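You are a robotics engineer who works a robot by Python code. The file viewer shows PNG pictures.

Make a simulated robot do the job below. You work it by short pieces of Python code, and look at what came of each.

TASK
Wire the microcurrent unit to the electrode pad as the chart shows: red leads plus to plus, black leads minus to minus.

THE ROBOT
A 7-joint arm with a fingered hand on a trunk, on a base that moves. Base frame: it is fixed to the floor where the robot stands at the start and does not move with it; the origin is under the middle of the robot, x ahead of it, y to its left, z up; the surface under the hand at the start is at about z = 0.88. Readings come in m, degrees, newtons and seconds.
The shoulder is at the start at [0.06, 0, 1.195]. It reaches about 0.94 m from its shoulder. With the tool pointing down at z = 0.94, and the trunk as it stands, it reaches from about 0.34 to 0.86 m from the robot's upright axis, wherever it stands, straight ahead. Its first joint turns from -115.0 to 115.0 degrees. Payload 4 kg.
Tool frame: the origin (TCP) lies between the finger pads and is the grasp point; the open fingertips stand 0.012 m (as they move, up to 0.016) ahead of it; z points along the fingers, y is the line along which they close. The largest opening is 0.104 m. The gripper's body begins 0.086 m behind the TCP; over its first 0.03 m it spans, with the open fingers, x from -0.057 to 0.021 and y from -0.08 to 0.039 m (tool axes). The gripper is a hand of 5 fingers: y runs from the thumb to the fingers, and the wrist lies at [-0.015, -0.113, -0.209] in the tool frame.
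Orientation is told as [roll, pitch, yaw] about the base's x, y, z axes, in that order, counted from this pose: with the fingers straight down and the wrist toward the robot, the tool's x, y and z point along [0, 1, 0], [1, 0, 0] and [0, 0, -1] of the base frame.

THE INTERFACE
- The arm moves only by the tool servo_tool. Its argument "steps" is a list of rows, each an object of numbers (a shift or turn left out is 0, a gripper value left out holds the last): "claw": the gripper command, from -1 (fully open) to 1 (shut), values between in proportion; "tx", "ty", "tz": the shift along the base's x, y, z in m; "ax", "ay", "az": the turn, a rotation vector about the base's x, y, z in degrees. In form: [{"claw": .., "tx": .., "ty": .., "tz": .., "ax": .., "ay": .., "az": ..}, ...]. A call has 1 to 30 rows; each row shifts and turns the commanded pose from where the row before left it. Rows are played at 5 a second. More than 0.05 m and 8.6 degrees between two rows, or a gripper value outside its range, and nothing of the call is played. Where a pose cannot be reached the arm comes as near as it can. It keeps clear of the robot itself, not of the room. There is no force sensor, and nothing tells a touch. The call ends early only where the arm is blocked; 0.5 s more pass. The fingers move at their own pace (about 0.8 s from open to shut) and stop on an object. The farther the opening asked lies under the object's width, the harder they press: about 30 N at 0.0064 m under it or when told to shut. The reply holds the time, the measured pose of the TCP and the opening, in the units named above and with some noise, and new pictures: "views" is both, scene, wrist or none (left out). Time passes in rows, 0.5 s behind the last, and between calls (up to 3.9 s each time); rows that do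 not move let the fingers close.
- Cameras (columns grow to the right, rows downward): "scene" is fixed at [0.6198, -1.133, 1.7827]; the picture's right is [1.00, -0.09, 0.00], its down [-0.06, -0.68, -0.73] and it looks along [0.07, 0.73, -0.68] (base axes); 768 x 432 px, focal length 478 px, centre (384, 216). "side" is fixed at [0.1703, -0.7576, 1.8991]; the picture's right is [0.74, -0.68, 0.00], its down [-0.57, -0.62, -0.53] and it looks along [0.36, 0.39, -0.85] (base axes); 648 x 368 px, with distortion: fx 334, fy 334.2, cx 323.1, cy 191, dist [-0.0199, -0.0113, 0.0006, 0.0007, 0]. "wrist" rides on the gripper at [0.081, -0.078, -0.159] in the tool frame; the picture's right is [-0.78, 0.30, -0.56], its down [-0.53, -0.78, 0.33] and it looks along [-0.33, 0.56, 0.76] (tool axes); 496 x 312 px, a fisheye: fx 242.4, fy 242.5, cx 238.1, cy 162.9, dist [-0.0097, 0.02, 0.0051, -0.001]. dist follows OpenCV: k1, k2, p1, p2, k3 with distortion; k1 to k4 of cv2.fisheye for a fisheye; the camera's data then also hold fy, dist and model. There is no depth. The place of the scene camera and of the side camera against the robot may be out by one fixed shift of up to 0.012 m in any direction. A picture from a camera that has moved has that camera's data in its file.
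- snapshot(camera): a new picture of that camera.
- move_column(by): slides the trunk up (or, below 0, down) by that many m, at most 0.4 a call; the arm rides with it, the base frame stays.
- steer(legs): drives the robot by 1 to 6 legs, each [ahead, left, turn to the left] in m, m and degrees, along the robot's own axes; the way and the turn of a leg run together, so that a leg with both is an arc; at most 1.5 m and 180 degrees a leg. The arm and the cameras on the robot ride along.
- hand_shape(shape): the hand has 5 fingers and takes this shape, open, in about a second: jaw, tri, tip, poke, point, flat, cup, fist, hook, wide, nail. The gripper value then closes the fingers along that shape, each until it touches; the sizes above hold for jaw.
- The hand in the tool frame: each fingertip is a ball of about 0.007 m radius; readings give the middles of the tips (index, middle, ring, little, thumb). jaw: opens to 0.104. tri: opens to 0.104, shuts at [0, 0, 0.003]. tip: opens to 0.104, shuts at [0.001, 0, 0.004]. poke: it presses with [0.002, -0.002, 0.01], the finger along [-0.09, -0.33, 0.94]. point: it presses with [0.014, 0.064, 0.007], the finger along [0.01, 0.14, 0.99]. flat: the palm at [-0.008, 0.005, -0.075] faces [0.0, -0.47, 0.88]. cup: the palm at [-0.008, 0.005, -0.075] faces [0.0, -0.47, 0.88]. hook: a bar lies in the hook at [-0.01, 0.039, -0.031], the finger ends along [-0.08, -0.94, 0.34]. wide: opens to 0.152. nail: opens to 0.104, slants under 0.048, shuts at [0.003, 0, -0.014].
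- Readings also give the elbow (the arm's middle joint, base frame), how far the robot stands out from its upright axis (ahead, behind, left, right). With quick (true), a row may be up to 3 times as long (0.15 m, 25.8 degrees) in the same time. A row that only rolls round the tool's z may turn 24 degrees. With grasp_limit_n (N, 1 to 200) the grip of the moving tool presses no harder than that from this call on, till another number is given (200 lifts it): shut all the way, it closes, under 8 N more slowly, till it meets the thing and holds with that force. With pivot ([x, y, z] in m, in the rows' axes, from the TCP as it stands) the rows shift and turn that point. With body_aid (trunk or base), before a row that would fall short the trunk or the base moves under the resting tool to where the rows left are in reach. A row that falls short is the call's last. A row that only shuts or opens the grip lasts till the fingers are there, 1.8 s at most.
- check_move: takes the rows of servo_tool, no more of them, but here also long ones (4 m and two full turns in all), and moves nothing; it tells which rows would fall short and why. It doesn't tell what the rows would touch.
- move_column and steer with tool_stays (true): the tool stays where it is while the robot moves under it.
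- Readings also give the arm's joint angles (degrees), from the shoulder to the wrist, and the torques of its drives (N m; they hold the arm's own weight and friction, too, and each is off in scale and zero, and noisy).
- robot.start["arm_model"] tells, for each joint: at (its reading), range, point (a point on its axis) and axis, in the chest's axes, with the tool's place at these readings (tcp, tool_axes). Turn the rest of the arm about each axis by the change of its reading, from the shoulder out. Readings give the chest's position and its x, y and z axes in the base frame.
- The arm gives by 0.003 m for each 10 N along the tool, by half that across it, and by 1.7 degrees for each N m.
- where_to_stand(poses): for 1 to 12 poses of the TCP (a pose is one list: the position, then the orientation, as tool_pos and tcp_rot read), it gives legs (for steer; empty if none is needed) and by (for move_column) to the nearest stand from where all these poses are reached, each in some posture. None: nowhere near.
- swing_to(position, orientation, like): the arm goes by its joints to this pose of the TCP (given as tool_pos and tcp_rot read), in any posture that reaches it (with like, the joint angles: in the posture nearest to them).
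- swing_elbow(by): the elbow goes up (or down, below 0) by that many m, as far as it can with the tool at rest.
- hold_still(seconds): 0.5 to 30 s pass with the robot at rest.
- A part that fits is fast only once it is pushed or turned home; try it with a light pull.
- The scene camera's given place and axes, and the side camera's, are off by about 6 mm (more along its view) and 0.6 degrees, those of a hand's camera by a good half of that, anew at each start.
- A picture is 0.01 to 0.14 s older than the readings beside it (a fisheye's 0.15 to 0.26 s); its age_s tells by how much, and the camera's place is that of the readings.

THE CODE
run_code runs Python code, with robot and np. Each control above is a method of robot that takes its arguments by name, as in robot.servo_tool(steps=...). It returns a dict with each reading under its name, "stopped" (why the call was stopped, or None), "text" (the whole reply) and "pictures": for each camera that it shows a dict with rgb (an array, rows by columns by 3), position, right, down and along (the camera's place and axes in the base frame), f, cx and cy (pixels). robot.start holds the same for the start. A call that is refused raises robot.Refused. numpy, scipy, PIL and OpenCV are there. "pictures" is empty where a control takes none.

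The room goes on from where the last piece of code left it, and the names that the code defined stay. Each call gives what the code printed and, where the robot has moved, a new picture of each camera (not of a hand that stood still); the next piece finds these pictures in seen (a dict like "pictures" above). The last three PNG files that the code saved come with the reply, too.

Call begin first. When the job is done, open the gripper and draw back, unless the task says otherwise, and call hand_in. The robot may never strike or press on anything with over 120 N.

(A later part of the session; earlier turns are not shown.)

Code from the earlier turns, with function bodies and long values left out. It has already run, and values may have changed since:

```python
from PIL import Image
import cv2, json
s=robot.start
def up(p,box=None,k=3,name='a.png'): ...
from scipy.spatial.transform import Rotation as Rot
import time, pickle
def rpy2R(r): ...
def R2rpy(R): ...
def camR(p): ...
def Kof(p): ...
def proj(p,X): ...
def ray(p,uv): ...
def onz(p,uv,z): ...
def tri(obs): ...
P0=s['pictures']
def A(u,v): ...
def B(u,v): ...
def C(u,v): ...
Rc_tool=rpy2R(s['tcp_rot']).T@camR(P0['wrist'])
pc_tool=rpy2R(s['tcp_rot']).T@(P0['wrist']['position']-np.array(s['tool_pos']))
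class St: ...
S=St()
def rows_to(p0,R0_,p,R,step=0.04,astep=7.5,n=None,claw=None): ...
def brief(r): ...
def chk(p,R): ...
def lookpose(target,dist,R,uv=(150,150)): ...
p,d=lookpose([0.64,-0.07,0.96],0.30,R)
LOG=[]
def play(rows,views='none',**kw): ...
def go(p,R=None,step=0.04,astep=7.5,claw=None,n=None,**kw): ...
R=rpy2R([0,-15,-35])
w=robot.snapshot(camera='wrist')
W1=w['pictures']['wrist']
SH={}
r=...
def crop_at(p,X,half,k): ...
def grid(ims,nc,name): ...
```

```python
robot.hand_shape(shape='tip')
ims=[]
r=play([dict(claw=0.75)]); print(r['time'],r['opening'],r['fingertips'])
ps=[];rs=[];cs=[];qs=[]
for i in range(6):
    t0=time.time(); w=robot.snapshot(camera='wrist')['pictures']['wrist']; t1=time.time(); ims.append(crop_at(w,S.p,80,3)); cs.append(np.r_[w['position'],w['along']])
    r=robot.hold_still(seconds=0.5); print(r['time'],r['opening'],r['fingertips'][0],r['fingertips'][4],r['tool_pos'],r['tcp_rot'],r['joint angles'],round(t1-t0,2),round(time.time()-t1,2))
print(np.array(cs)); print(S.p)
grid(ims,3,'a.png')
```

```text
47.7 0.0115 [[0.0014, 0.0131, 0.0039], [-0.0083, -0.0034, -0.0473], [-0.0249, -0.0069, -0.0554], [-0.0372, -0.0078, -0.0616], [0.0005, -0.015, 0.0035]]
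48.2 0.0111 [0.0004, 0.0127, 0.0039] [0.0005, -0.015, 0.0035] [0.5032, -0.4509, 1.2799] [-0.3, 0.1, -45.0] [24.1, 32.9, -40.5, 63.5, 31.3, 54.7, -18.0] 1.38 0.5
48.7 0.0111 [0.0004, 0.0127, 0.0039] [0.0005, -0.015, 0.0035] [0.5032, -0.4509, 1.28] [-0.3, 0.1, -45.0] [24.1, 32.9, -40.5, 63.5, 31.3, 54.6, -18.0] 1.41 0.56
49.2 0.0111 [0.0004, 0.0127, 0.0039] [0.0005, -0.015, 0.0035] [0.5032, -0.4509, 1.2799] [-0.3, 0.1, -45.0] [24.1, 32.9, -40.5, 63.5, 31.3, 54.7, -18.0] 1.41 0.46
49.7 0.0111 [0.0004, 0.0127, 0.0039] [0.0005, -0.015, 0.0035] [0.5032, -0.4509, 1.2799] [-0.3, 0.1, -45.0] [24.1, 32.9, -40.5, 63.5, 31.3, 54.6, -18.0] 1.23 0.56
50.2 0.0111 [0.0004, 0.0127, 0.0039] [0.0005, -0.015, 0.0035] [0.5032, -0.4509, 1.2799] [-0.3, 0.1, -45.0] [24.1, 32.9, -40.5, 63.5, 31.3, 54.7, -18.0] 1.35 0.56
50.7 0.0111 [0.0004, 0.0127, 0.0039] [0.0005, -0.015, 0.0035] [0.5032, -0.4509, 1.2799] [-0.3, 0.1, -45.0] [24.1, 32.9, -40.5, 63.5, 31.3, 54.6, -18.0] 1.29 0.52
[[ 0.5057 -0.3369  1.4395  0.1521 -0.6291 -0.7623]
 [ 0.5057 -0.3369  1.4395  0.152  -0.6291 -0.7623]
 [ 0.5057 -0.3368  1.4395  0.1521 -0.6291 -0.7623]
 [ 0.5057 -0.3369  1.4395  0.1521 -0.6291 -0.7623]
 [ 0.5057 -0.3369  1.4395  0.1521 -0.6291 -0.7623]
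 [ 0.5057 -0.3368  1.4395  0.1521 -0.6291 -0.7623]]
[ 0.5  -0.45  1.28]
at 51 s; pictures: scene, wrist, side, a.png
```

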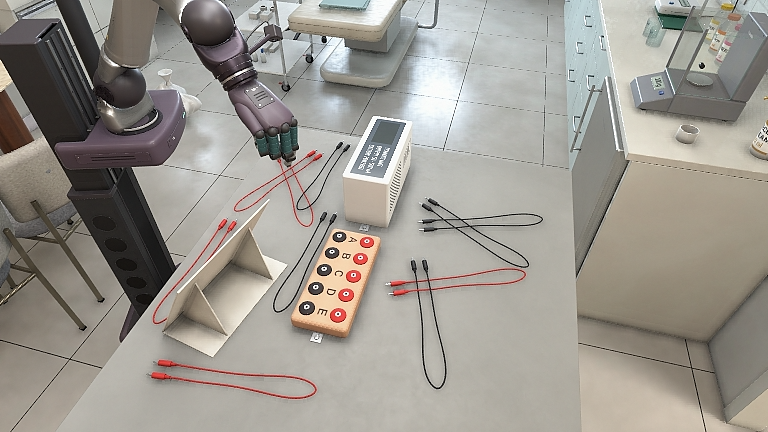

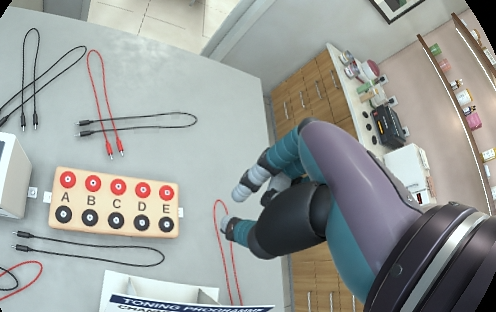

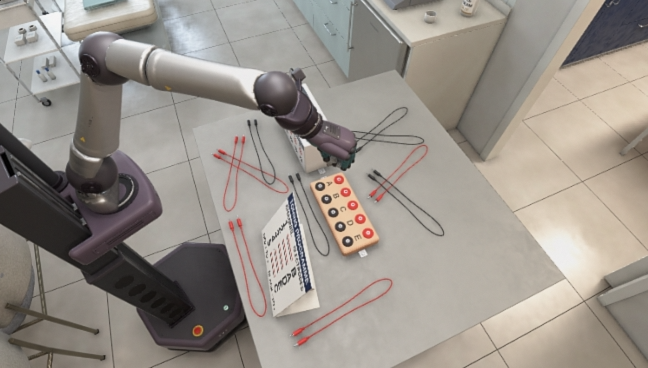

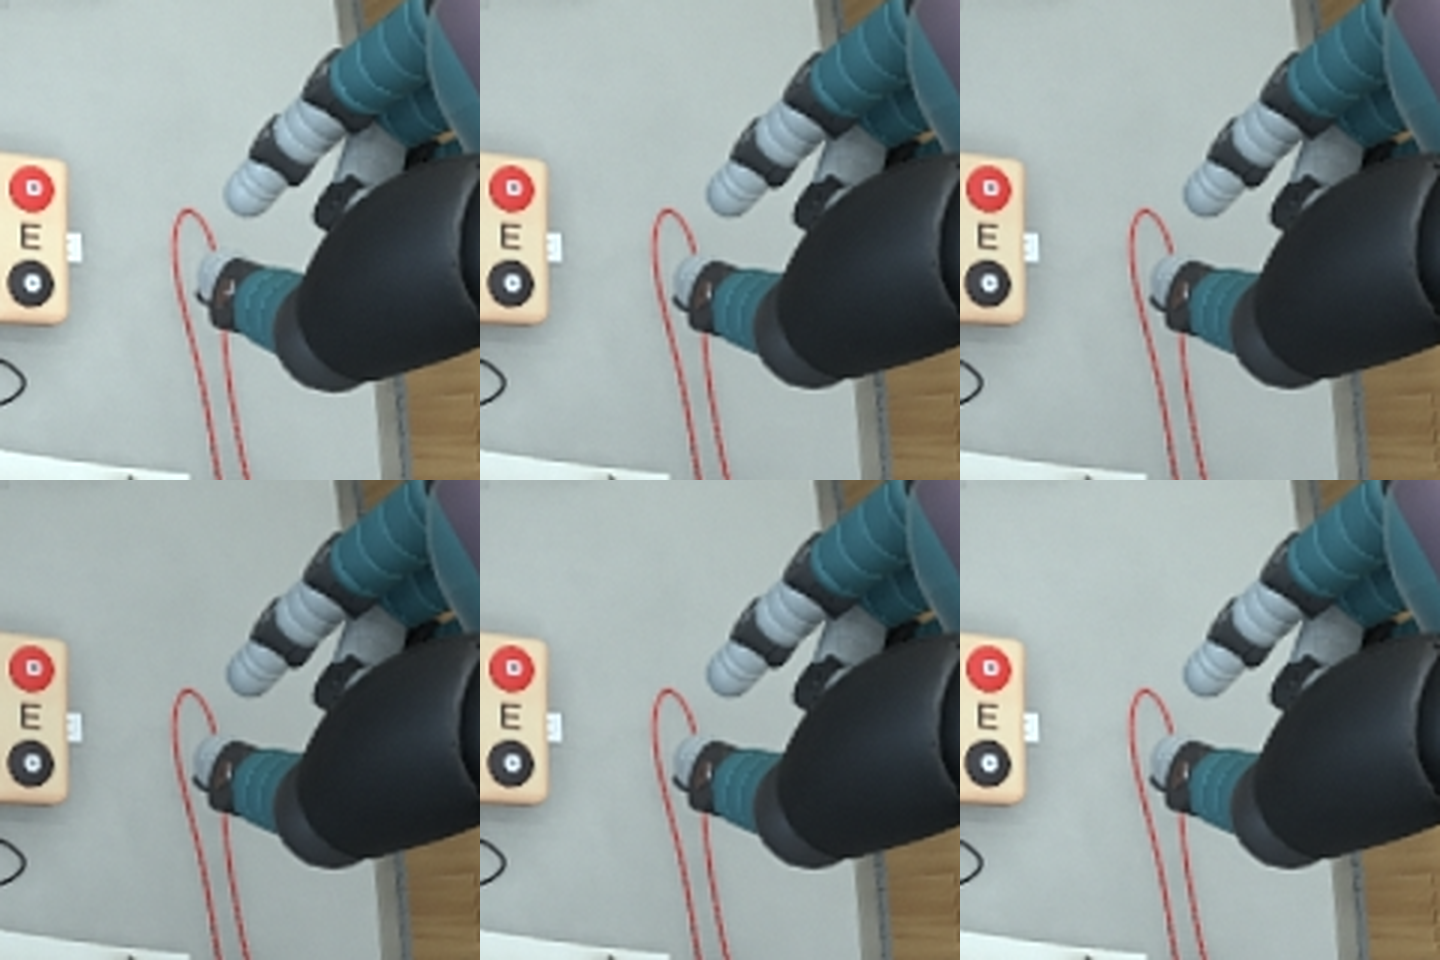

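```python
def meas(r=None):
    r=r or S.last
    return np.array(r['tool_pos']),rpy2R(r['tcp_rot'])
def snap(k): return robot.snapshot(camera=k)['pictures'][k]
p,R=meas(); print(R.T@(w['position']-p), R.T@camR(w))
from PIL import ImageDraw
def ortho(pic,O,ex,ey,xr,yr,res=0.0003,tick=0.01,lab=True):
    xs=np.arange(xr[0],xr[1],res); ys=np.arange(yr[0],yr[1],res); X,Y=np.meshgrid(xs,ys)
    Pw=np.array(O)+X.reshape(-1,1)*np.array(ex)+Y.reshape(-1,1)*np.array(ey)
    uv=projf(pic,Pw).reshape(len(ys),len(xs),2).astype(np.float32)
    a=cv2.remap(pic['rgb'],uv[...,0],uv[...,1],cv2.INTER_CUBIC)
    im=Image.fromarray(a)
    if tick:
        d=ImageDraw.Draw(im)
        for x in np.arange(np.ceil(xr[0]/tick)*tick,xr[1],tick):
            for y in np.arange(np.ceil(yr[0]/tick)*tick,yr[1],tick):
                u=(x-xr[0])/res; v=(y-yr[0])/res; d.rectangle([u-1,v-1,u,v],fill=(0,255,0) if abs(x)>1e-6 or abs(y)>1e-6 else (255,0,255))
            if lab: d.text(((x-xr[0])/res-6,0),'%d'%round(x*1000),fill=(0,0,255))
        if lab:
            for y in np.arange(np.ceil(yr[0]/tick)*tick,yr[1],tick): d.text((0,(y-yr[0])/res-5),'%d'%round(y*1000),fill=(0,0,255))
    return im
def projf(p,X):
    if p.get('model')=='fisheye': return proj(p,X)
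    c=(np.atleast_2d(X)-p['position'])@camR(p); x=c[:,0]/c[:,2]; y=c[:,1]/c[:,2]
    if p.get('model')=='radial':
        k1,k2,p1,p2,k3=p['dist']; r2=x*x+y*y; f=1+k1*r2+k2*r2*r2+k3*r2**3
        x,y=x*f+2*p1*x*y+p2*(r2+2*x*x),y*f+p1*(r2+2*y*y)+2*p2*x*y
    return np.c_[p['f']*x+p['cx'],p.get('fy',p['f'])*y+p['cy']]
pt=np.array([0.50,-0.66,1.33]); y=P0['scene']['position']-pt; y/=np.linalg.norm(y)
z=np.array([0,0,-1.]); z-=y*(z@y); z/=np.linalg.norm(z); R=np.array([np.cross(y,z),y,z]).T
print(R2rpy(R)); chk(pt,R)
```

```text
[ 0.0816 -0.0792 -0.1599] [[-0.7783 -0.5322 -0.3333]
 [ 0.2952 -0.7786  0.5537]
 [-0.5541  0.3326  0.7631]]
[  0.     -42.8547 -75.7872]
every row is in reach
fingertips at the last pose, as now bent (base frame): [[0.504, -0.673, 1.337], [0.483, -0.63, 1.362], [0.466, -0.626, 1.367], [0.453, -0.624, 1.371], [0.498, -0.653, 1.318]]
at 51 s; pictures: scene, wrist, side
```

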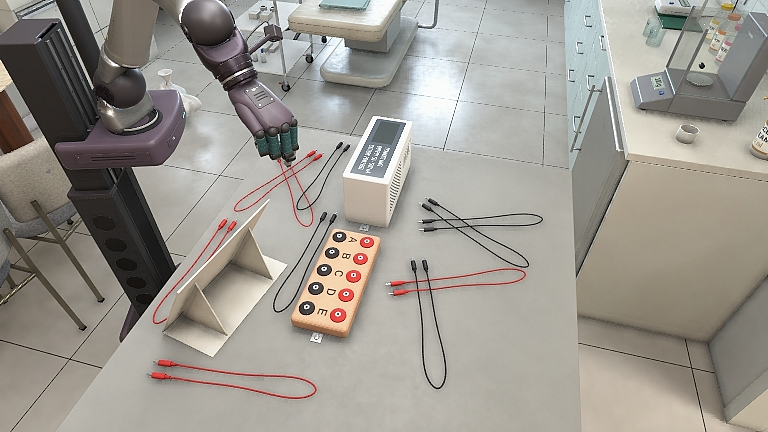

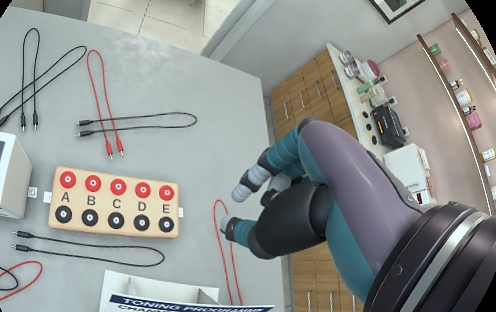

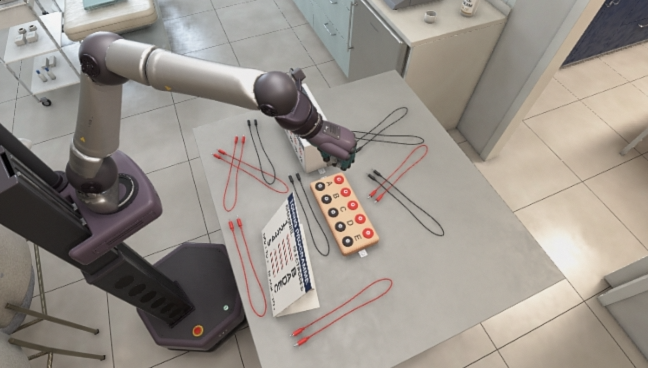

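```python
def shot(cams=('wrist',),wait=True):
    r=robot.hold_still(seconds=0.5) if wait else S.last
    S.last=r
    d={k:snap(k) for k in cams}
    d.update(r={k:v for k,v in r.items() if k not in('pictures','text')},cp=S.p.copy(),cR=S.R.copy(),claw=S.claw)
    LOG.append(d); return d
go(pt,R); d=shot(('scene','wrist','side')); brief(S.last); p,R=meas()
im1=ortho(d['scene'],p,R[:,0],R[:,2],(-0.09,0.12),(-0.2,0.03),0.0003)
# second: x axis towards the camera
x=P0['scene']['position']-pt; x/=np.linalg.norm(x); z=np.array([0.6,0,-1.]); z-=x*(z@x); z/=np.linalg.norm(z); x=-x
R2=np.array([x,np.cross(z,x),z]).T; print(R2rpy(R2)); chk(pt,R2)
im1.save('a.png')
```

```text
t 53.3 pos [ 0.5002 -0.6634  1.3289] rot [-0.1, -42.7, -75.5] open 0.011 q [23.4, 54.9, -65.2, 56.4, 33.5, 12.5, 14.7] stop None
[-48.5291 -24.8087  39.6087]
would fall short: row 10 (row 10: joint 4 at its end (1 is at the shoulder); short by 0.003 m and 7.0 degrees; the last pose is in reach with the trunk moved by 0.1 m; with body_aid the robot looks for a place from which the rows are in reach)
fingertips at the last pose, as now bent (base frame): [[0.512, -0.655, 1.333], [0.467, -0.651, 1.363], [0.461, -0.661, 1.378], [0.459, -0.667, 1.39], [0.492, -0.671, 1.322]]
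at 53 s; pictures: scene, wrist, side, a.png
```

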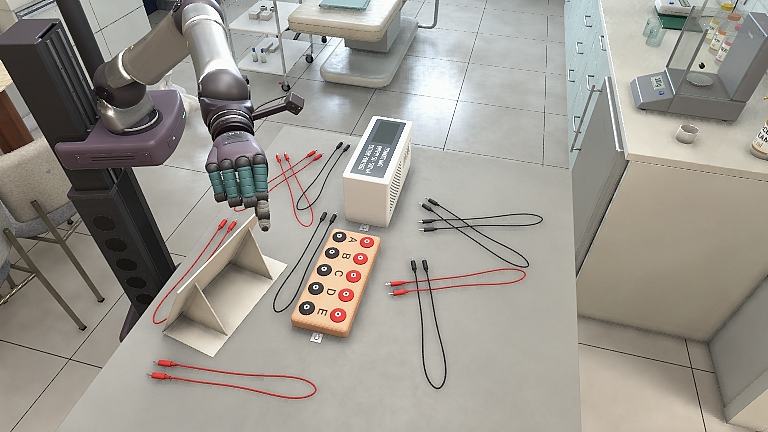

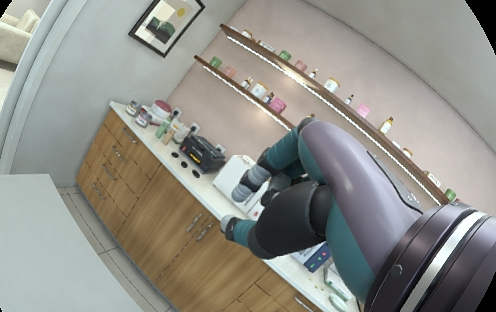

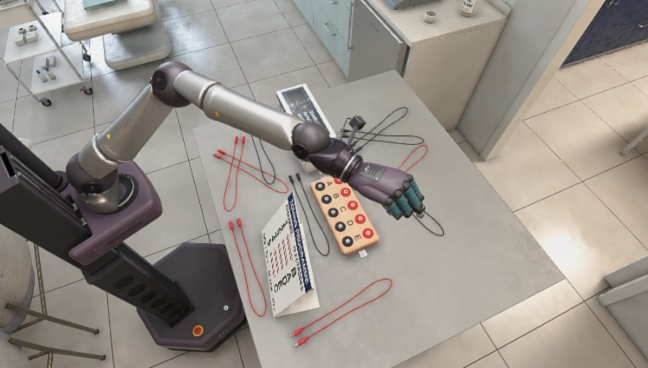

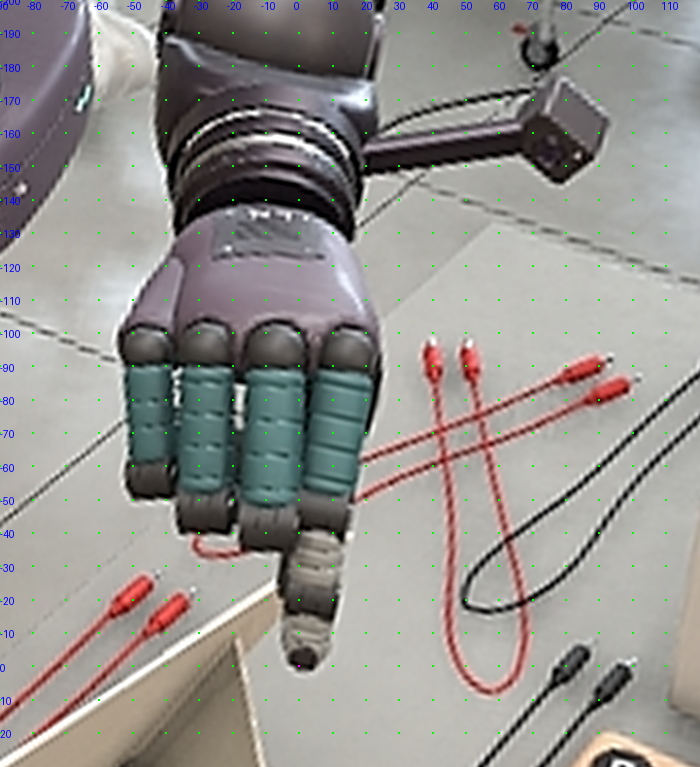

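```python
ang=np.radians(-19.3); N=np.array([np.cos(ang),np.sin(ang),0]); T=np.array([-np.sin(ang),np.cos(ang),0]); UP=np.array([0,0,1.])
ZT=0.900
HS=np.array([[0,.018,.004,.008],[0,-.018,.003,.008],[.005,.032,-.015,.009],[.008,.042,-.035,.010],[.012,.036,-.06,.011],[.014,.028,-.088,.012],
 [0,-.03,-.015,.010],[.002,-.04,-.04,.016],[.004,-.04,-.07,.021],[0,-.04,-.10,.024],[-.010,.032,-.036,.010],[-.028,.028,-.041,.010],[-.044,.022,-.051,.010],
 [-.045,.015,-.088,.013],[-.015,0,-.09,.035],[-.012,-.04,-.13,.036],[-.012,-.075,-.165,.036],[-.015,-.113,-.209,.05],[.081,-.080,-.163,.022],[.045,-.08,-.16,.012]])
def boxd(P,c,ax,h):
    q=np.abs((P-c)@ax)-h; return np.linalg.norm(np.maximum(q,0),axis=1)+np.minimum(q.max(1),0)
AX=np.array([N,T,UP]).T
cu=np.array([0.6021,-0.1996,0])+N*0.056+T*0.139+UP*0.976
ct=np.array([0.4414-0.2935,-0.3344+0.5661,0]); ct/=np.linalg.norm(ct); cn=np.array([ct[1],-ct[0],0])
ctop=np.array([0.3675,-0.450,1.097]); cbot=ctop-cn*0.107; cbot[2]=0.90; cu_=(ctop-cbot)/np.linalg.norm(ctop-cbot)
OBS={'unit':(cu,AX,np.array([0.058,0.141,0.078])),'pad':(np.array([0.5797,-0.408,0.917]),AX,np.array([0.062,0.148,0.02])),
 'chart':((ctop+cbot)/2,np.array([cu_,ct,np.cross(cu_,ct)]).T,np.array([0.116,0.14,0.004])),
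 'chartback':(cbot+cn*0.075+UP*0.04,np.array([cn,ct,UP]).T,np.array([0.06,0.10,0.06]))}
def clear(p,R,skip=0):
    P=p+HS[skip:,:3]@R.T; r=HS[skip:,3]; o={'table':float((P[:,2]-r-ZT).min())}
    for k,(c,ax,h) in OBS.items(): o[k]=float((boxd(P,c,ax,h)-r).min())
    return {k:round(v,3) for k,v in o.items()}
def pathclear(p0,R0_,p1,R1,skip=0):
    rv=Rot.from_matrix(R1@R0_.T).as_rotvec(); o={}
    for t in np.linspace(0,1,25):
        c=clear(p0+(np.array(p1)-p0)*t,Rot.from_rotvec(rv*t).as_matrix()@R0_,skip)
        for k in c: o[k]=min(o.get(k,9),c[k])
    return o
padc=np.array([0.58,-0.408,0.937])
SV=[]
for rpy,dist,uv in [([0,0,-60],0.33,(130,130)),([0,10,-20],0.30,(130,150)),([10,15,20],0.30,(140,130)),([-20,0,-90],0.30,(150,120)),([0,10,-50],0.24,(120,150))]:
    R=rpy2R(rpy); p,d=lookpose(padc,dist,R,uv); print(rpy,p,d,clear(p,R)); SV.append((p,R))
pp,RR=S.p,S.R
for p,R in SV: print(pathclear(pp,RR,p,R)); pp,RR=p,R
```

```text
[0, 0, -60] [ 0.4397 -0.3978  1.0668] [ 0.3259 -0.3547 -0.8763] {'table': 0.155, 'unit': 0.213, 'pad': 0.131, 'chart': -0.012, 'chartback': 0.056}
[0, 10, -20] [ 0.5204 -0.4927  1.0569] [ 0.254  -0.0279 -0.9668] {'table': 0.142, 'unit': 0.262, 'pad': 0.105, 'chart': 0.098, 'chartback': 0.112}
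[10, 15, 20] [ 0.5759 -0.536   1.0343] [ 0.1658  0.2946 -0.9411] {'table': 0.118, 'unit': 0.281, 'pad': 0.081, 'chart': 0.178, 'chartback': 0.178}
[-20, 0, -90] [ 0.5182 -0.3223  1.058 ] [-0.2318 -0.5395 -0.8094] {'table': 0.146, 'unit': 0.096, 'pad': 0.111, 'chart': 0.043, 'chartback': 0.091}
[0, 10, -50] [ 0.4955 -0.47    0.9995] [ 0.2181 -0.1118 -0.9695] {'table': 0.084, 'unit': 0.206, 'pad': 0.047, 'chart': 0.064, 'chartback': 0.058}
{'table': 0.155, 'unit': 0.213, 'pad': 0.131, 'chart': -0.012, 'chartback': 0.056}
{'table': 0.142, 'unit': 0.213, 'pad': 0.105, 'chart': -0.012, 'chartback': 0.055}
{'table': 0.118, 'unit': 0.262, 'pad': 0.081, 'chart': 0.098, 'chartback': 0.112}
{'table': 0.118, 'unit': 0.096, 'pad': 0.081, 'chart': 0.043, 'chartback': 0.088}
{'table': 0.084, 'unit': 0.096, 'pad': 0.047, 'chart': 0.043, 'chartback': 0.05}
at 53 s; pictures: none, as the robot has not moved
```

```python
SV[0]=(np.array([0.49,-0.42,1.13]),SV[0][1])
def safego(p,R=None,margin=0.015,skip=0,**kw):
    if R is None: R=S.R
    c=pathclear(S.p,S.R,p,R,skip)
    if min(c.values())<margin: raise RuntimeError('too near %s'%c)
    t=robot.check_move(steps=rows_to(S.p,S.R,p,R,n=12))['text']
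    if not t.startswith('every row'): raise RuntimeError(t)
    return go(p,R,**kw)
VP=[]
safego([0.52,-0.5,1.2],SV[0][1])
for p,R in SV:
    safego(p,R); d=shot(); VP.append(d); pm,Rm=meas()
    pc=d['wrist']['position']-camR(d['wrist'])@Rc_tool.T@np.array([0.081,-0.078,-0.159])
    print((pm-p)*1000,(pc-p)*1000,Rot.from_matrix(Rm@R.T).as_rotvec(degrees=True).round(2),Rot.from_matrix(camR(d['wrist'])@Rc_tool.T@R.T).as_rotvec(degrees=True).round(2),S.last['joint angles'],S.last['chest position'])
grid([Image.fromarray(d['wrist']['rgb']).crop((0,0,300,312)).resize((450,468),Image.LANCZOS) for d in VP],3,'a.png')
```

```text
[-0.3 -0.1 -0.9] [-0.0679  0.252   0.916 ] [ 0.1  -0.17  0.1 ] [-0.02 -0.24  0.06] [11.3, 37.3, -46.2, 87.2, 31.6, 30.6, -4.9] [0.0028, 0.0002, 1.194]
[ 0.8459 -3.3343 -0.5639] [ 1.7618 -2.1088 -0.7803] [-0.09  0.03 -0.08] [-0.07 -0.03 -0.07] [42.4, 55.9, -20.0, 54.5, 38.7, 52.4, -49.6] [0.0029, -0.0006, 1.1944]
Traceback (most recent call last):
  File "code10", line 13, in <module>
    safego(p,R); d=shot(); VP.append(d); pm,Rm=meas()
    ~~~~~~^^^^^
  File "code10", line 8, in safego
    if not t.startswith('every row'): raise RuntimeError(t)
                                      ^^^^^^^^^^^^^^^^^^^^^
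RuntimeError: would fall short: row 7, 8, 9, 10, 11, 12 (row 7: joint 4 at its end (1 is at the shoulder); short by 0.005 m and 2.0 degrees; no clear posture reaches the last pose from here; it does with the base 0.0 m ahead and -0.2 to the left; with body_aid the robot looks for a place from which the rows are in reach)
fingertips at the last pose, as now bent (base frame): [[0.587, -0.532, 1.027], [0.59, -0.55, 1.079], [0.594, -0.567, 1.085], [0.599, -0.579, 1.089], [0.562, -0.541, 1.035]]
at 59 s; pictures: scene, wrist, side
```

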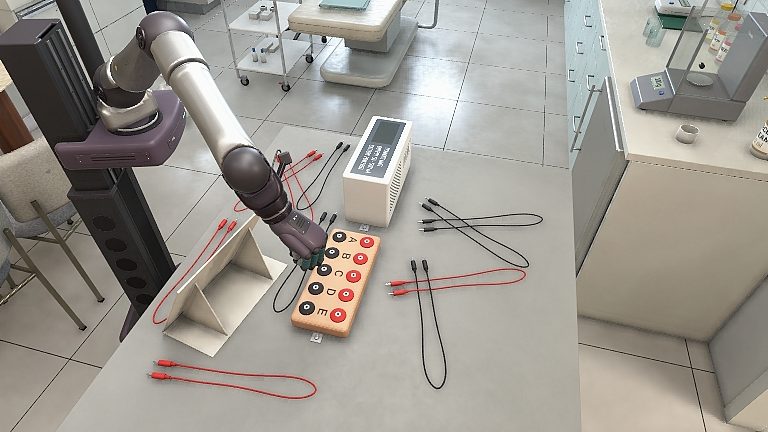

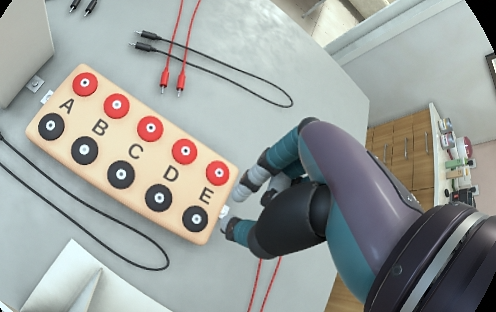

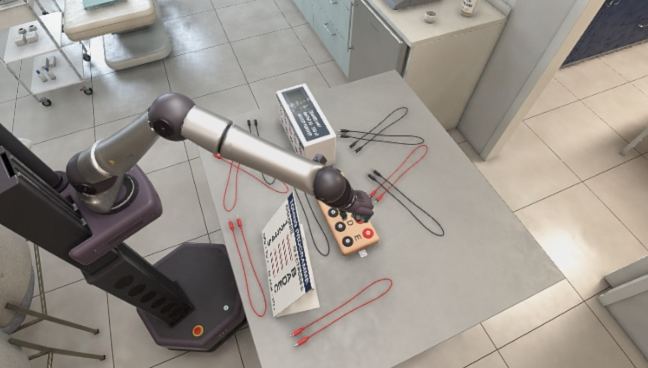

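```python
def survey(p,R,L):
    try: safego(p,R)
    except RuntimeError as e:
        print('skip',str(e)[:200]); 
        if 'stopped' in str(e): raise
        return
    d=shot(); L.append(d); pm,Rm=meas()
    pc=d['wrist']['position']-camR(d['wrist'])@Rc_tool.T@np.array([0.081,-0.078,-0.159])
    print(((pm-p)*1000).round(1),((pc-p)*1000).round(1),Rot.from_matrix(Rm@R.T).as_rotvec(degrees=True).round(2),Rot.from_matrix(camR(d['wrist'])@Rc_tool.T@R.T).as_rotvec(degrees=True).round(2),S.last['joint angles'],S.last['chest position'])
survey(*SV[4],VP); survey(*SV[3],VP)
for rpy,dist,uv in [([0,10,-120],0.28,(140,140)),([10,10,10],0.30,(170,110))]:
    R=rpy2R(rpy); p,d=lookpose(padc+T*0.03,dist,R,uv); survey(p,R,VP)
safego([0.5,-0.15,1.18],rpy2R([0,0,-60]))
def tilt(phi,a,roll=0):
    # pin direction horizontal with heading phi; a = angle from tool x towards tool z
    d=np.array([np.cos(np.radians(phi)),np.sin(np.radians(phi)),0]); e=Rot.from_rotvec(d*roll,degrees=True).apply([0,0,-1.]); a=np.radians(a)
    x=np.cos(a)*d-np.sin(a)*e; z=np.sin(a)*d+np.cos(a)*e
    return np.array([x,np.cross(z,x),z]).T
uc=N*0.634+T*0.145+UP*0.965
VU=[]
for R,dist,uv in [(tilt(20,35),0.30,(140,140)),(tilt(-19,45),0.26,(120,140)),(tilt(0,55,20),0.30,(130,140)),(tilt(45,35,-10),0.27,(150,120)),(tilt(-35,35),0.28,(120,150))]:
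    p,d=lookpose(uc,dist,R,uv); print(p,d,clear(p,R)); survey(p,R,VU)
grid([Image.fromarray(d['wrist']['rgb']).crop((0,0,300,312)) for d in VP+VU],4,'a.png')
```

```text
[ 1.5 -3.   0.2] [ 1.7 -1.2  0.9] [-0.2   0.09  0.23] [-0.11  0.01  0.19] [31.1, 54.4, -30.2, 72.3, 39.6, 34.7, -22.8] [0.003, -0.0004, 1.1944]
[0.  1.8 2.5] [1.6 1.3 4.4] [-0.2  0.  -0.1] [-0.26 -0.09 -0.2 ] [-13.1, 67.5, -70.9, 74.2, 22.3, 62.0, 42.8] [0.0018, 0.0004, 1.195]
[-0.2 -1.2  2.3] [ 1.5 -0.8  0.7] [ 0.  -0.  -0.1] [-0.08 -0.01 -0.1 ] [-11.9, 66.5, -71.0, 78.1, 36.9, 66.2, 68.9] [0.0017, 0.0003, 1.1952]
[-0.3 -2.7  0.5] [ 1.  -0.9  1. ] [0.19 0.03 0.07] [0.28 0.08 0.06] [51.5, 73.2, -15.6, 27.0, 44.1, 79.9, -69.5] [0.0022, -0.0016, 1.1939]
[ 0.4936 -0.0616  0.9968] [ 0.6723 -0.2478 -0.6975] {'table': 0.086, 'unit': 0.12, 'pad': 0.176, 'chart': 0.188, 'chartback': 0.214}
[-2.9  1.7  1. ] [-0.9  4.4  2. ] [-0.13  0.06 -0.2 ] [-0.07  0.03 -0.26] [-40.2, 39.2, -43.4, 134.7, 18.0, -24.0, 76.2] [0.0011, 0.0011, 1.1941]
[0.5321 0.0015 0.9384] [ 0.5432 -0.6312 -0.5536] {'table': 0.028, 'unit': 0.12, 'pad': 0.219, 'chart': 0.276, 'chartback': 0.315}
[-1.5 -2.4 -1. ] [-0.8 -1.8 -0.2] [0.03 0.09 0.  ] [ 0.03 -0.06  0.1 ] [-78.8, 98.2, -74.4, 108.8, 55.4, 37.7, 120.4] [0.0015, 0.0023, 1.1974]
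[ 0.4962 -0.0112  0.9608] [ 0.7791 -0.263  -0.569 ] {'table': 0.037, 'unit': 0.144, 'pad': 0.205, 'chart': 0.23, 'chartback': 0.26}
[-1.2 -0.9  0.1] [ 0.3 -1.3  1.2] [0.1  0.09 0.03] [0.06 0.04 0.03] [-43.6, 49.3, -32.0, 133.6, 35.3, -32.2, 110.1] [0.0009, 0.0022, 1.1941]
[ 0.5141 -0.1084  0.9521] [ 0.8308 -0.0812 -0.5505] {'table': 0.039, 'unit': 0.075, 'pad': 0.11, 'chart': 0.128, 'chartback': 0.167}
[-3.1  0.1 -1.1] [-1.8  1.4  1.1] [0.07 0.07 0.1 ] [-0.03  0.06 -0.01] [-23.9, 62.3, -47.8, 130.1, -16.9, -62.6, 89.6] [0.0013, 0.0017, 1.1943]
[0.547  0.0374 0.9822] [ 0.2699 -0.666  -0.6953] {'table': 0.071, 'unit': 0.114, 'pad': 0.263, 'chart': 0.323, 'chartback': 0.358}
[ 0.3 -0.7 -1.2] [ 1.3  0.2 -1.2] [ 0.11 -0.2  -0.1 ] [ 0.06 -0.22 -0.22] [-69.6, 87.5, -79.2, 91.3, 38.0, 65.2, 132.4] [0.0025, 0.0022, 1.1965]
at 87 s; pictures: scene, wrist, side, a.png
```

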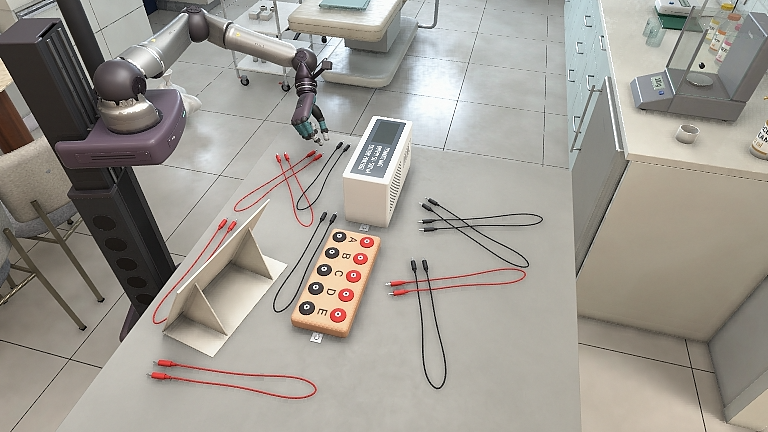

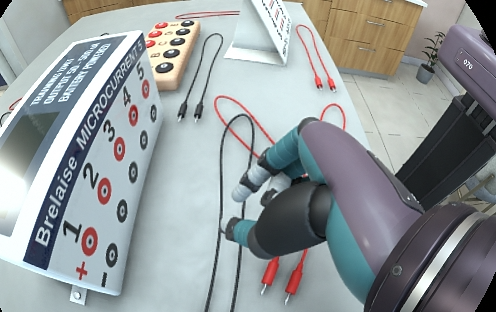

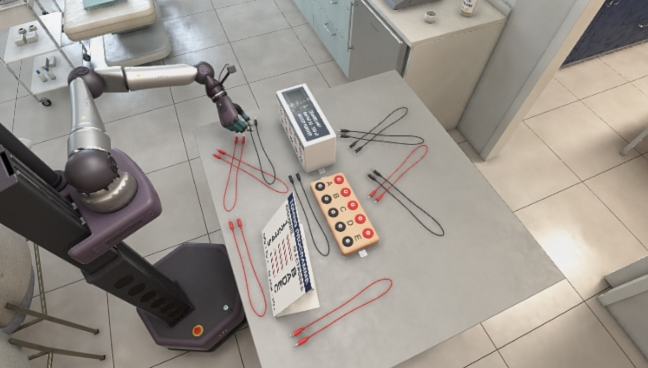

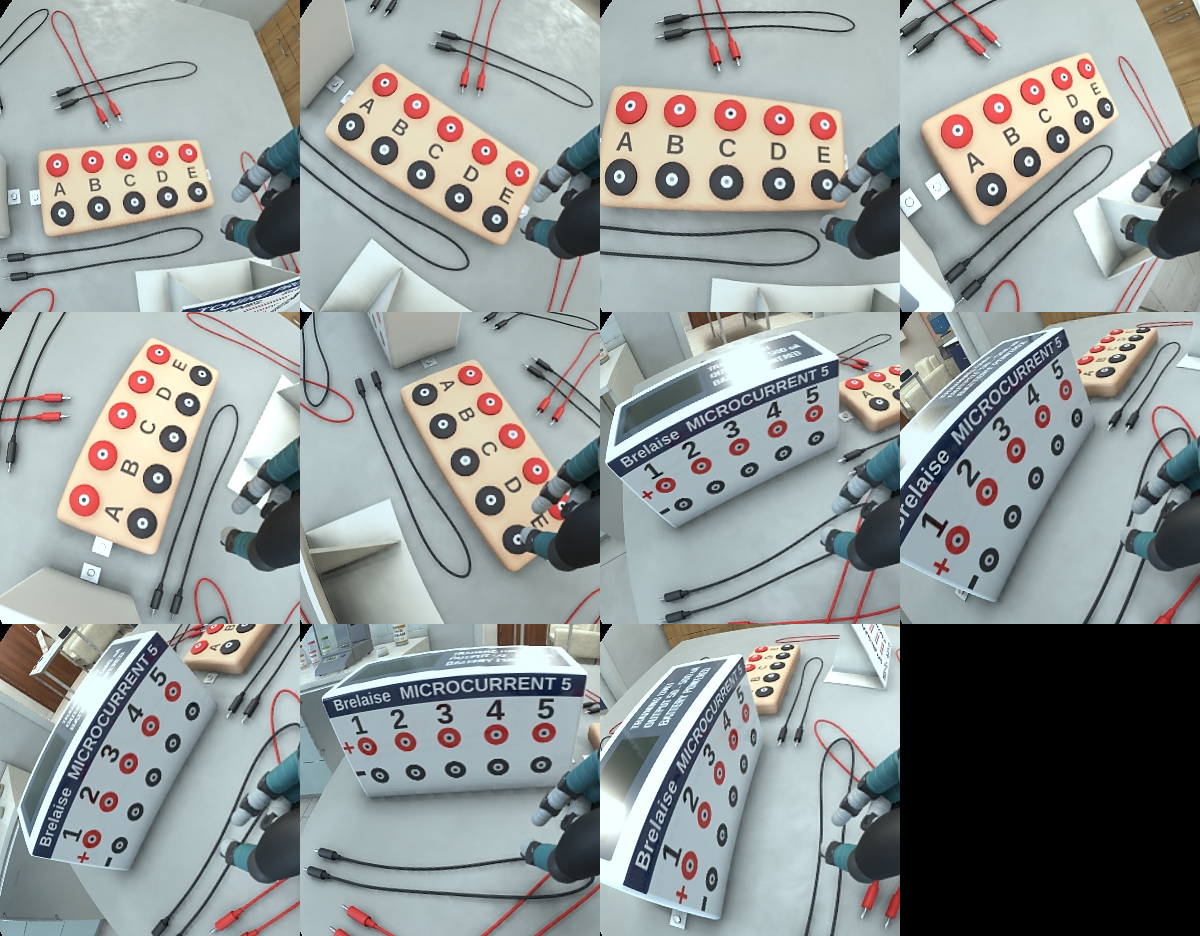

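```python
def W(n,t,z): return N*n+T*t+UP*z
def ntz(p): return np.array(p)@AX
a=ortho(VP[2]['wrist'],W(0.68,-0.19,0.937),-T,-N,(-0.16,0.16),(-0.17,0.07),0.0004)
b=ortho(VU[3]['wrist'],W(0.632,0.14,0.97),-T,-UP,(-0.16,0.16),(-0.09,0.09),0.0004)
G=Image.new('RGB',(800,1050)); G.paste(a,(0,0)); G.paste(b,(0,600)); G.save('a.png')
```

```text
at 87 s; pictures: a.png
```

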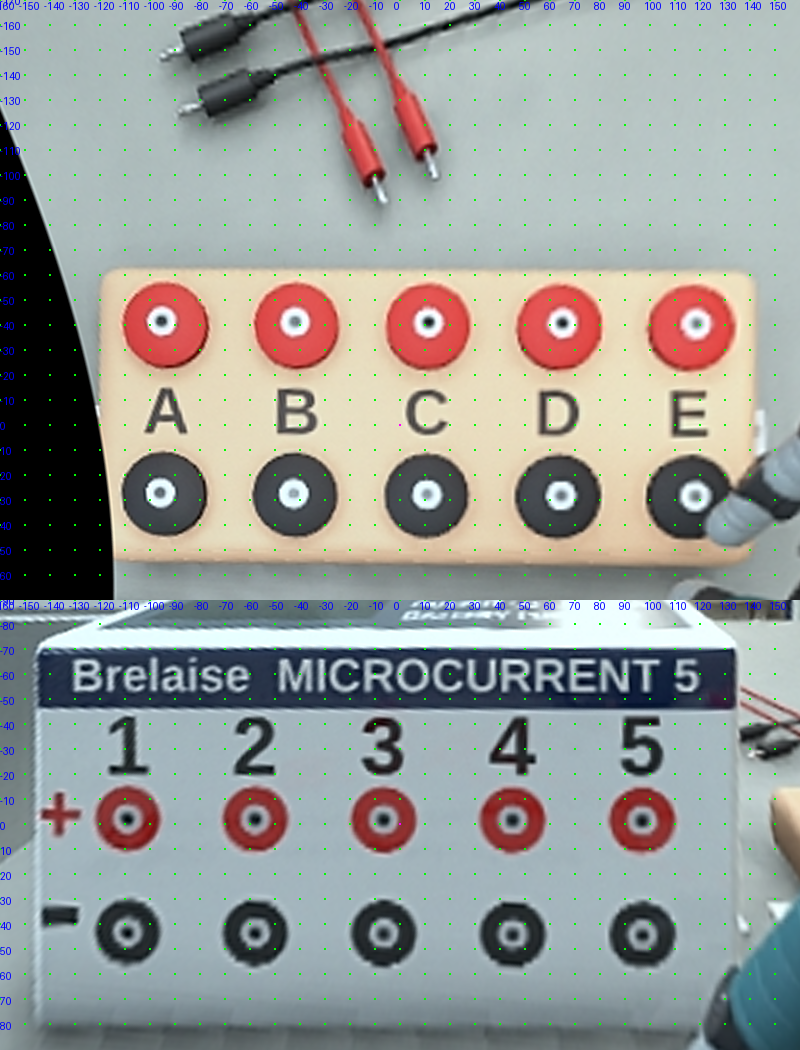

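```python
from scipy.optimize import least_squares
from scipy.ndimage import gaussian_filter
def patch(pic,O,ex,ey,half,res):
    n=int(round(half/res)); xs=np.arange(-n,n+1)*res; X,Y=np.meshgrid(xs,xs)
    uv=projf(pic,np.array(O)+X.reshape(-1,1)*ex+Y.reshape(-1,1)*ey).reshape(len(xs),len(xs),2).astype(np.float32)
    return cv2.remap(pic['rgb'].astype(np.float32),uv[...,0],uv[...,1],cv2.INTER_CUBIC),xs,uv
def findring(pic,O,ex,ey,search=0.008,res=0.0004):
    a,xs,uv=patch(pic,O,ex,ey,search+0.009,res); H,Wd=pic['rgb'].shape[:2]
    c=uv[len(xs)//2,len(xs)//2]
    if not(6<c[0]<Wd-6 and 6<c[1]<H-6): return None
    n=int(round(0.009/res)); g=np.arange(-n,n+1)*res; rr=np.hypot(*np.meshgrid(g,g))
    t=((rr<0.006)*1.0-0.6*(rr<0.0027)).astype(np.float32); t=gaussian_filter(t,0.0007/res)
    m=cv2.matchTemplate(a[...,1].copy(),t,cv2.TM_CCOEFF_NORMED); j,i=np.unravel_index(m.argmax(),m.shape)
    if not(0<i<m.shape[1]-1 and 0<j<m.shape[0]-1): return None
    di=0.5*(m[j,i-1]-m[j,i+1])/(m[j,i-1]-2*m[j,i]+m[j,i+1]); dj=0.5*(m[j-1,i]-m[j+1,i])/(m[j-1,i]-2*m[j,i]+m[j+1,i])
    X=np.array(O)+(xs[0]+(i+di+n)*res)*ex+(xs[0]+(j+dj+n)*res)*ey
    return projf(pic,X)[0],float(m.max()),X
SK={}
for i,c in enumerate('ABCDE'):
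    SK[c+'+']=W(0.720,-0.095-0.0525*i,0.933); SK[c+'-']=W(0.652,-0.095-0.0525*i,0.933)
for i in range(5):
    SK[str(i+1)+'+']=W(0.634,0.249-0.052*i,0.972); SK[str(i+1)+'-']=W(0.634,0.249-0.052*i,0.926)
def detect(pic,names=None,search=0.008,thr=0.75,SKs=None):
    o={}; SKs=SKs or SK
    for k in names or SKs:
        X=SKs[k]; nrm=UP if k[0].isalpha() else -N; v=pic['position']-X; v/=np.linalg.norm(v)
        if v@nrm<0.2: continue
        f=findring(pic,X,T,N if k[0].isalpha() else UP,search)
        if f and f[1]>thr: o[k]=f
    return o
views=VP+VU
DET=[detect(d['wrist']) for d in views]
for o in DET: print(len(o),' '.join('%s:%.2f'%(k,v[1]) for k,v in o.items()))
for k in SK:
    ob=[(d['wrist'],o[k][0]) for d,o in zip(views,DET) if k in o and o[k][1]>0.85]
    X,e=tri(ob); print(k,ntz(X),len(ob),np.abs(e).max())
```

```text
10 A+:0.97 A-:0.98 B+:0.95 B-:0.98 C+:0.94 C-:0.99 D+:0.96 D-:0.98 E+:0.97 E-:0.96
10 A+:0.96 A-:0.98 B+:0.99 B-:0.98 C+:0.97 C-:0.98 D+:0.95 D-:0.98 E+:0.97 E-:0.99
10 A+:0.96 A-:0.97 B+:0.99 B-:0.98 C+:0.96 C-:0.99 D+:0.96 D-:0.99 E+:0.99 E-:0.96
10 A+:0.97 A-:0.97 B+:0.99 B-:0.98 C+:0.97 C-:0.97 D+:0.95 D-:0.96 E+:0.95 E-:0.95
10 A+:0.97 A-:0.98 B+:0.97 B-:0.98 C+:0.99 C-:0.98 D+:0.98 D-:0.97 E+:0.95 E-:0.95
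9 A+:0.94 A-:0.96 B+:0.96 B-:0.98 C+:0.98 C-:0.98 D+:0.96 D-:0.97 E-:0.78
13 C+:0.86 D+:0.76 E+:0.82 1+:0.95 1-:0.96 2+:0.95 2-:0.96 3+:0.95 3-:0.96 4+:0.94 4-:0.96 5+:0.95 5-:0.95
10 1+:0.95 1-:0.95 2+:0.95 2-:0.96 3+:0.94 3-:0.96 4+:0.95 4-:0.95 5+:0.95 5-:0.92
10 1+:0.93 1-:0.97 2+:0.94 2-:0.96 3+:0.95 3-:0.95 4+:0.95 4-:0.97 5+:0.94 5-:0.96
10 1+:0.94 1-:0.96 2+:0.95 2-:0.96 3+:0.95 3-:0.97 4+:0.96 4-:0.97 5+:0.95 5-:0.96
10 1+:0.94 1-:0.95 2+:0.93 2-:0.94 3+:0.94 3-:0.93 4+:0.87 4-:0.92 5+:0.88 5-:0.88
A+ [ 0.726  -0.0903  0.9268] 6 1.3
A- [ 0.6543 -0.0898  0.9267] 6 1.1
B+ [ 0.7256 -0.146   0.9271] 6 1.1
B- [ 0.6539 -0.1455  0.9271] 6 0.9
C+ [ 0.725  -0.2021  0.9266] 7 1.2
C- [ 0.6535 -0.2012  0.9276] 6 0.8
D+ [ 0.7247 -0.2574  0.9278] 6 1.1
D- [ 0.6531 -0.2569  0.9278] 6 0.8
E+ [ 0.7244 -0.3134  0.9276] 5 1.1
E- [ 0.6526 -0.3126  0.9279] 5 0.7
1+ [0.6364 0.2526 0.9684] 5 1.6
1- [0.6363 0.2527 0.922 ] 5 1.4
2+ [0.6356 0.1999 0.9688] 5 1.6
2- [0.6356 0.1999 0.9224] 5 1.4
3+ [0.6348 0.1474 0.9691] 5 1.6
3- [0.6348 0.1474 0.9227] 5 1.4
4+ [0.6341 0.095  0.9693] 5 1.5
4- [0.6342 0.0949 0.9228] 5 1.3
5+ [0.6334 0.0427 0.9695] 5 1.4
5- [0.6336 0.0426 0.923 ] 5 1.4
at 87 s; pictures: none, as the robot has not moved
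```

```python
am=s['arm_model']; Q0=np.array(am['at']); JP=np.array(am['point']); JA=np.array(am['axis']); JA/=np.linalg.norm(JA,axis=1)[:,None]; JR=np.array(am['range'])
TC0=np.array(am['tcp']); TR0=np.array(am['tool_axes']).T
def fk(q,full=False):
    Rm=np.eye(3); tm=np.zeros(3); pts=[]; axs=[]
    for i in range(7):
        pts.append(Rm@JP[i]+tm); axs.append(Rm@JA[i])
        Ri=Rot.from_rotvec(JA[i]*np.radians(q[i]-Q0[i])).as_matrix()
        tm=Rm@(JP[i]-Ri@JP[i])+tm; Rm=Rm@Ri
    if full: return Rm@TC0+tm,Rm@TR0,np.array(pts),np.array(axs)
    return Rm@TC0+tm,Rm@TR0
PC=np.array([0.081,-0.078,-0.159])
def toolpose(d,src):
    if src=='cmd': return d['cp'],d['cR']
    if src=='read': return np.array(d['r']['tool_pos']),rpy2R(d['r']['tcp_rot'])
    if src=='cam':
        R=camR(d['wrist'])@Rc_tool.T; return d['wrist']['position']-R@PC,R
    if src=='fk':
        p,R=fk(d['r']['joint angles']); Ca=np.array(d['r']['chest axes']).T; return Ca@p+np.array(d['r']['chest position']),Ca@R
def withpose(pic,pos,M):
    c=dict(pic); c['position']=pos; c['right'],c['down'],c['along']=M.T; return c
def socks(x):
    o={}
    a=x[3]; n=np.cos(a)*N+np.sin(a)*T; t=np.cross(UP,n)
    for i,c in enumerate('ABCDE'):
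        for sg,f in (('+',.5),('-',-.5)): o[c+sg]=W(*x[:3])+t*(2-i)*x[4]+n*f*x[5]
    a=x[9]; n=np.cos(a)*N+np.sin(a)*T; t=np.cross(UP,n)
    for i in range(5):
        for sg,f in (('+',.5),('-',-.5)): o[str(i+1)+sg]=W(*x[6:9])+t*(2-i)*x[10]+UP*f*x[11]
    return o
xs0=np.array([0.689,-0.2016,0.9273,-0.007,0.0557,0.0716,0.6348,0.1474,0.946,-0.014,0.0525,0.0464])
def ba(src,free=None):
    def res(x):
        sk=socks(x[:12]); Rc=Rc_tool@Rot.from_rotvec(x[15:18]).as_matrix(); pc=PC+x[12:15]; out=[]
        for j,(d,o) in enumerate(zip(views,DET)):
            p,R=toolpose(d,src)
            if free: e=x[18+6*j:24+6*j]; p=p+e[:3]; R=Rot.from_rotvec(e[3:]).as_matrix()@R
            c=withpose(d['wrist'],p+R@pc,R@Rc); ks=[k for k in o if o[k][1]>0.88]
            out.append(((proj(c,[sk[k] for k in ks])-np.array([o[k][0] for k in ks]))/0.15).ravel())
        out.append(x[12:15]/0.004); out.append(x[15:18]/0.007)
        if free: out.append((x[18:].reshape(-1,6)/np.array([free[0]]*3+[free[1]]*3)).ravel())
        return np.concatenate(out)
    x0=np.r_[xs0,np.zeros(6+(6*len(views) if free else 0))]
    o=least_squares(res,x0,x_scale=0.001); n=sum(2*sum(v[1]>0.88 for v in q.values()) for q in DET)
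    print(src,'rms px %.3f'%(0.15*np.sqrt(np.mean(o.fun[:n]**2))),'cost',round(o.cost),o.x[:12],(o.x[12:15]*1000).round(1),np.degrees(o.x[15:18]).round(2)); return o
for src in ['cmd','read','cam','fk']: ba(src)
for src in ['cmd','read','cam','fk']:
    o=ba(src,(0.001,0.002)); e=o.x[18:].reshape(-1,6); print(np.sqrt((e**2).mean(0))*[1000,1000,1000,57.3,57.3,57.3])
```

```text
cmd rms px 0.663 cost 2095 [ 0.6871 -0.1997  0.9191 -0.0056  0.056   0.0721  0.6367  0.1499  0.9436 -0.0019  0.0521  0.0461] [-0.6  1.9  3.5] [-0.37 -0.59 -0.26]
read rms px 0.436 cost 908 [ 0.6883 -0.2018  0.92    0.0056  0.0569  0.0731  0.636   0.1485  0.9426  0.007   0.0531  0.0467] [-1.4 -2.2  1.1] [ 0.37 -0.34 -0.53]
cam rms px 0.386 cost 709 [ 0.6885 -0.2008  0.9223 -0.0062  0.0562  0.0724  0.6357  0.1497  0.9443 -0.0059  0.0525  0.0464] [-0.8 -0.5  2. ] [-0.11 -0.3  -0.08]
fk rms px 0.417 cost 834 [ 0.688  -0.2005  0.9233  0.014   0.0561  0.0722  0.6336  0.1488  0.9453  0.0183  0.0525  0.0461] [-3.1  1.  -0.2] [ 0.3  -0.91 -1.08]
cmd rms px 0.046 cost 34 [ 0.6865 -0.2002  0.9196 -0.0047  0.0559  0.072   0.6364  0.1503  0.9432 -0.0034  0.0521  0.0459] [-0.7 -0.9  5.1] [ 0.01 -0.25 -0.09]
[0.6568 1.281  1.0382 0.0578 0.0274 0.0981]
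read rms px 0.039 cost 14 [ 0.6884 -0.2016  0.9213 -0.0013  0.0562  0.0723  0.6353  0.1482  0.9436 -0.0008  0.0524  0.0462] [-0.6 -0.2  2.4] [ 0.08 -0.36 -0.23]
[0.3699 0.5045 0.6159 0.0372 0.0206 0.0406]
cam rms px 0.040 cost 13 [ 0.6886 -0.2007  0.9221 -0.0026  0.0562  0.0724  0.6354  0.1498  0.9446 -0.0019  0.0524  0.0462] [-1.1 -0.8  2.2] [ 0.05 -0.32 -0.22]
[0.2883 0.3988 0.6244 0.0295 0.0228 0.0294]
fk rms px 0.037 cost 12 [ 0.688  -0.2006  0.924  -0.0005  0.0561  0.0722  0.6338  0.1487  0.9454 -0.0003  0.0525  0.0463] [-0.7 -0.9  0.6] [ 0.08 -0.37 -0.27]
[0.4287 0.5974 0.4471 0.016  0.0275 0.0319]
at 87 s; pictures: none, as the robot has not moved
```

```python
for k,uv in [('side',[(193,128),(395,70),(566,279),(261,366),(382,366)]),('scene',[(283,124),(570,168),(580,425),(58,430)])]:
    print(k,ntz(onz(P0[k],uv,0.895)))
safego([0.45,0.0,1.22],rpy2R([0,0,-50]))
safego([0.20,-0.42,1.24],rpy2R([0,0,-40]))
safego(W(0.12,-0.50,1.15),rpy2R([0,-10,-30])); brief(S.last)
d=shot(); up(d['wrist'],None,2,'a.png')
chk(W(0.12,-0.50,0.85),rpy2R([0,-15,-20]))
```

```text
side [[ 0.2942  0.4032  0.895 ]
 [ 1.2236  0.3932  0.895 ]
 [ 1.2214 -0.6703  0.895 ]
 [ 0.2873 -0.524   0.895 ]
 [ 0.5859 -0.652   0.895 ]]
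scene [[ 0.279   0.4177  0.895 ]
 [ 1.2232  0.4019  0.895 ]
 [ 1.2175 -0.4046  0.895 ]
 [ 0.2871 -0.6493  0.895 ]]
t 97.8 pos [-0.054  -0.5123  1.1465] rot [0.2, -10.1, -29.8] open 0.011 q [86.9, 45.2, -52.5, 80.6, 79.1, 93.3, -118.3] stop None
every row is in reach
fingertips at the last pose, as now bent (base frame): [[-0.039, -0.517, 0.848], [-0.07, -0.515, 0.893], [-0.08, -0.529, 0.901], [-0.087, -0.539, 0.907], [-0.064, -0.508, 0.842]]
at 98 s; pictures: scene, wrist, side, a.png
```

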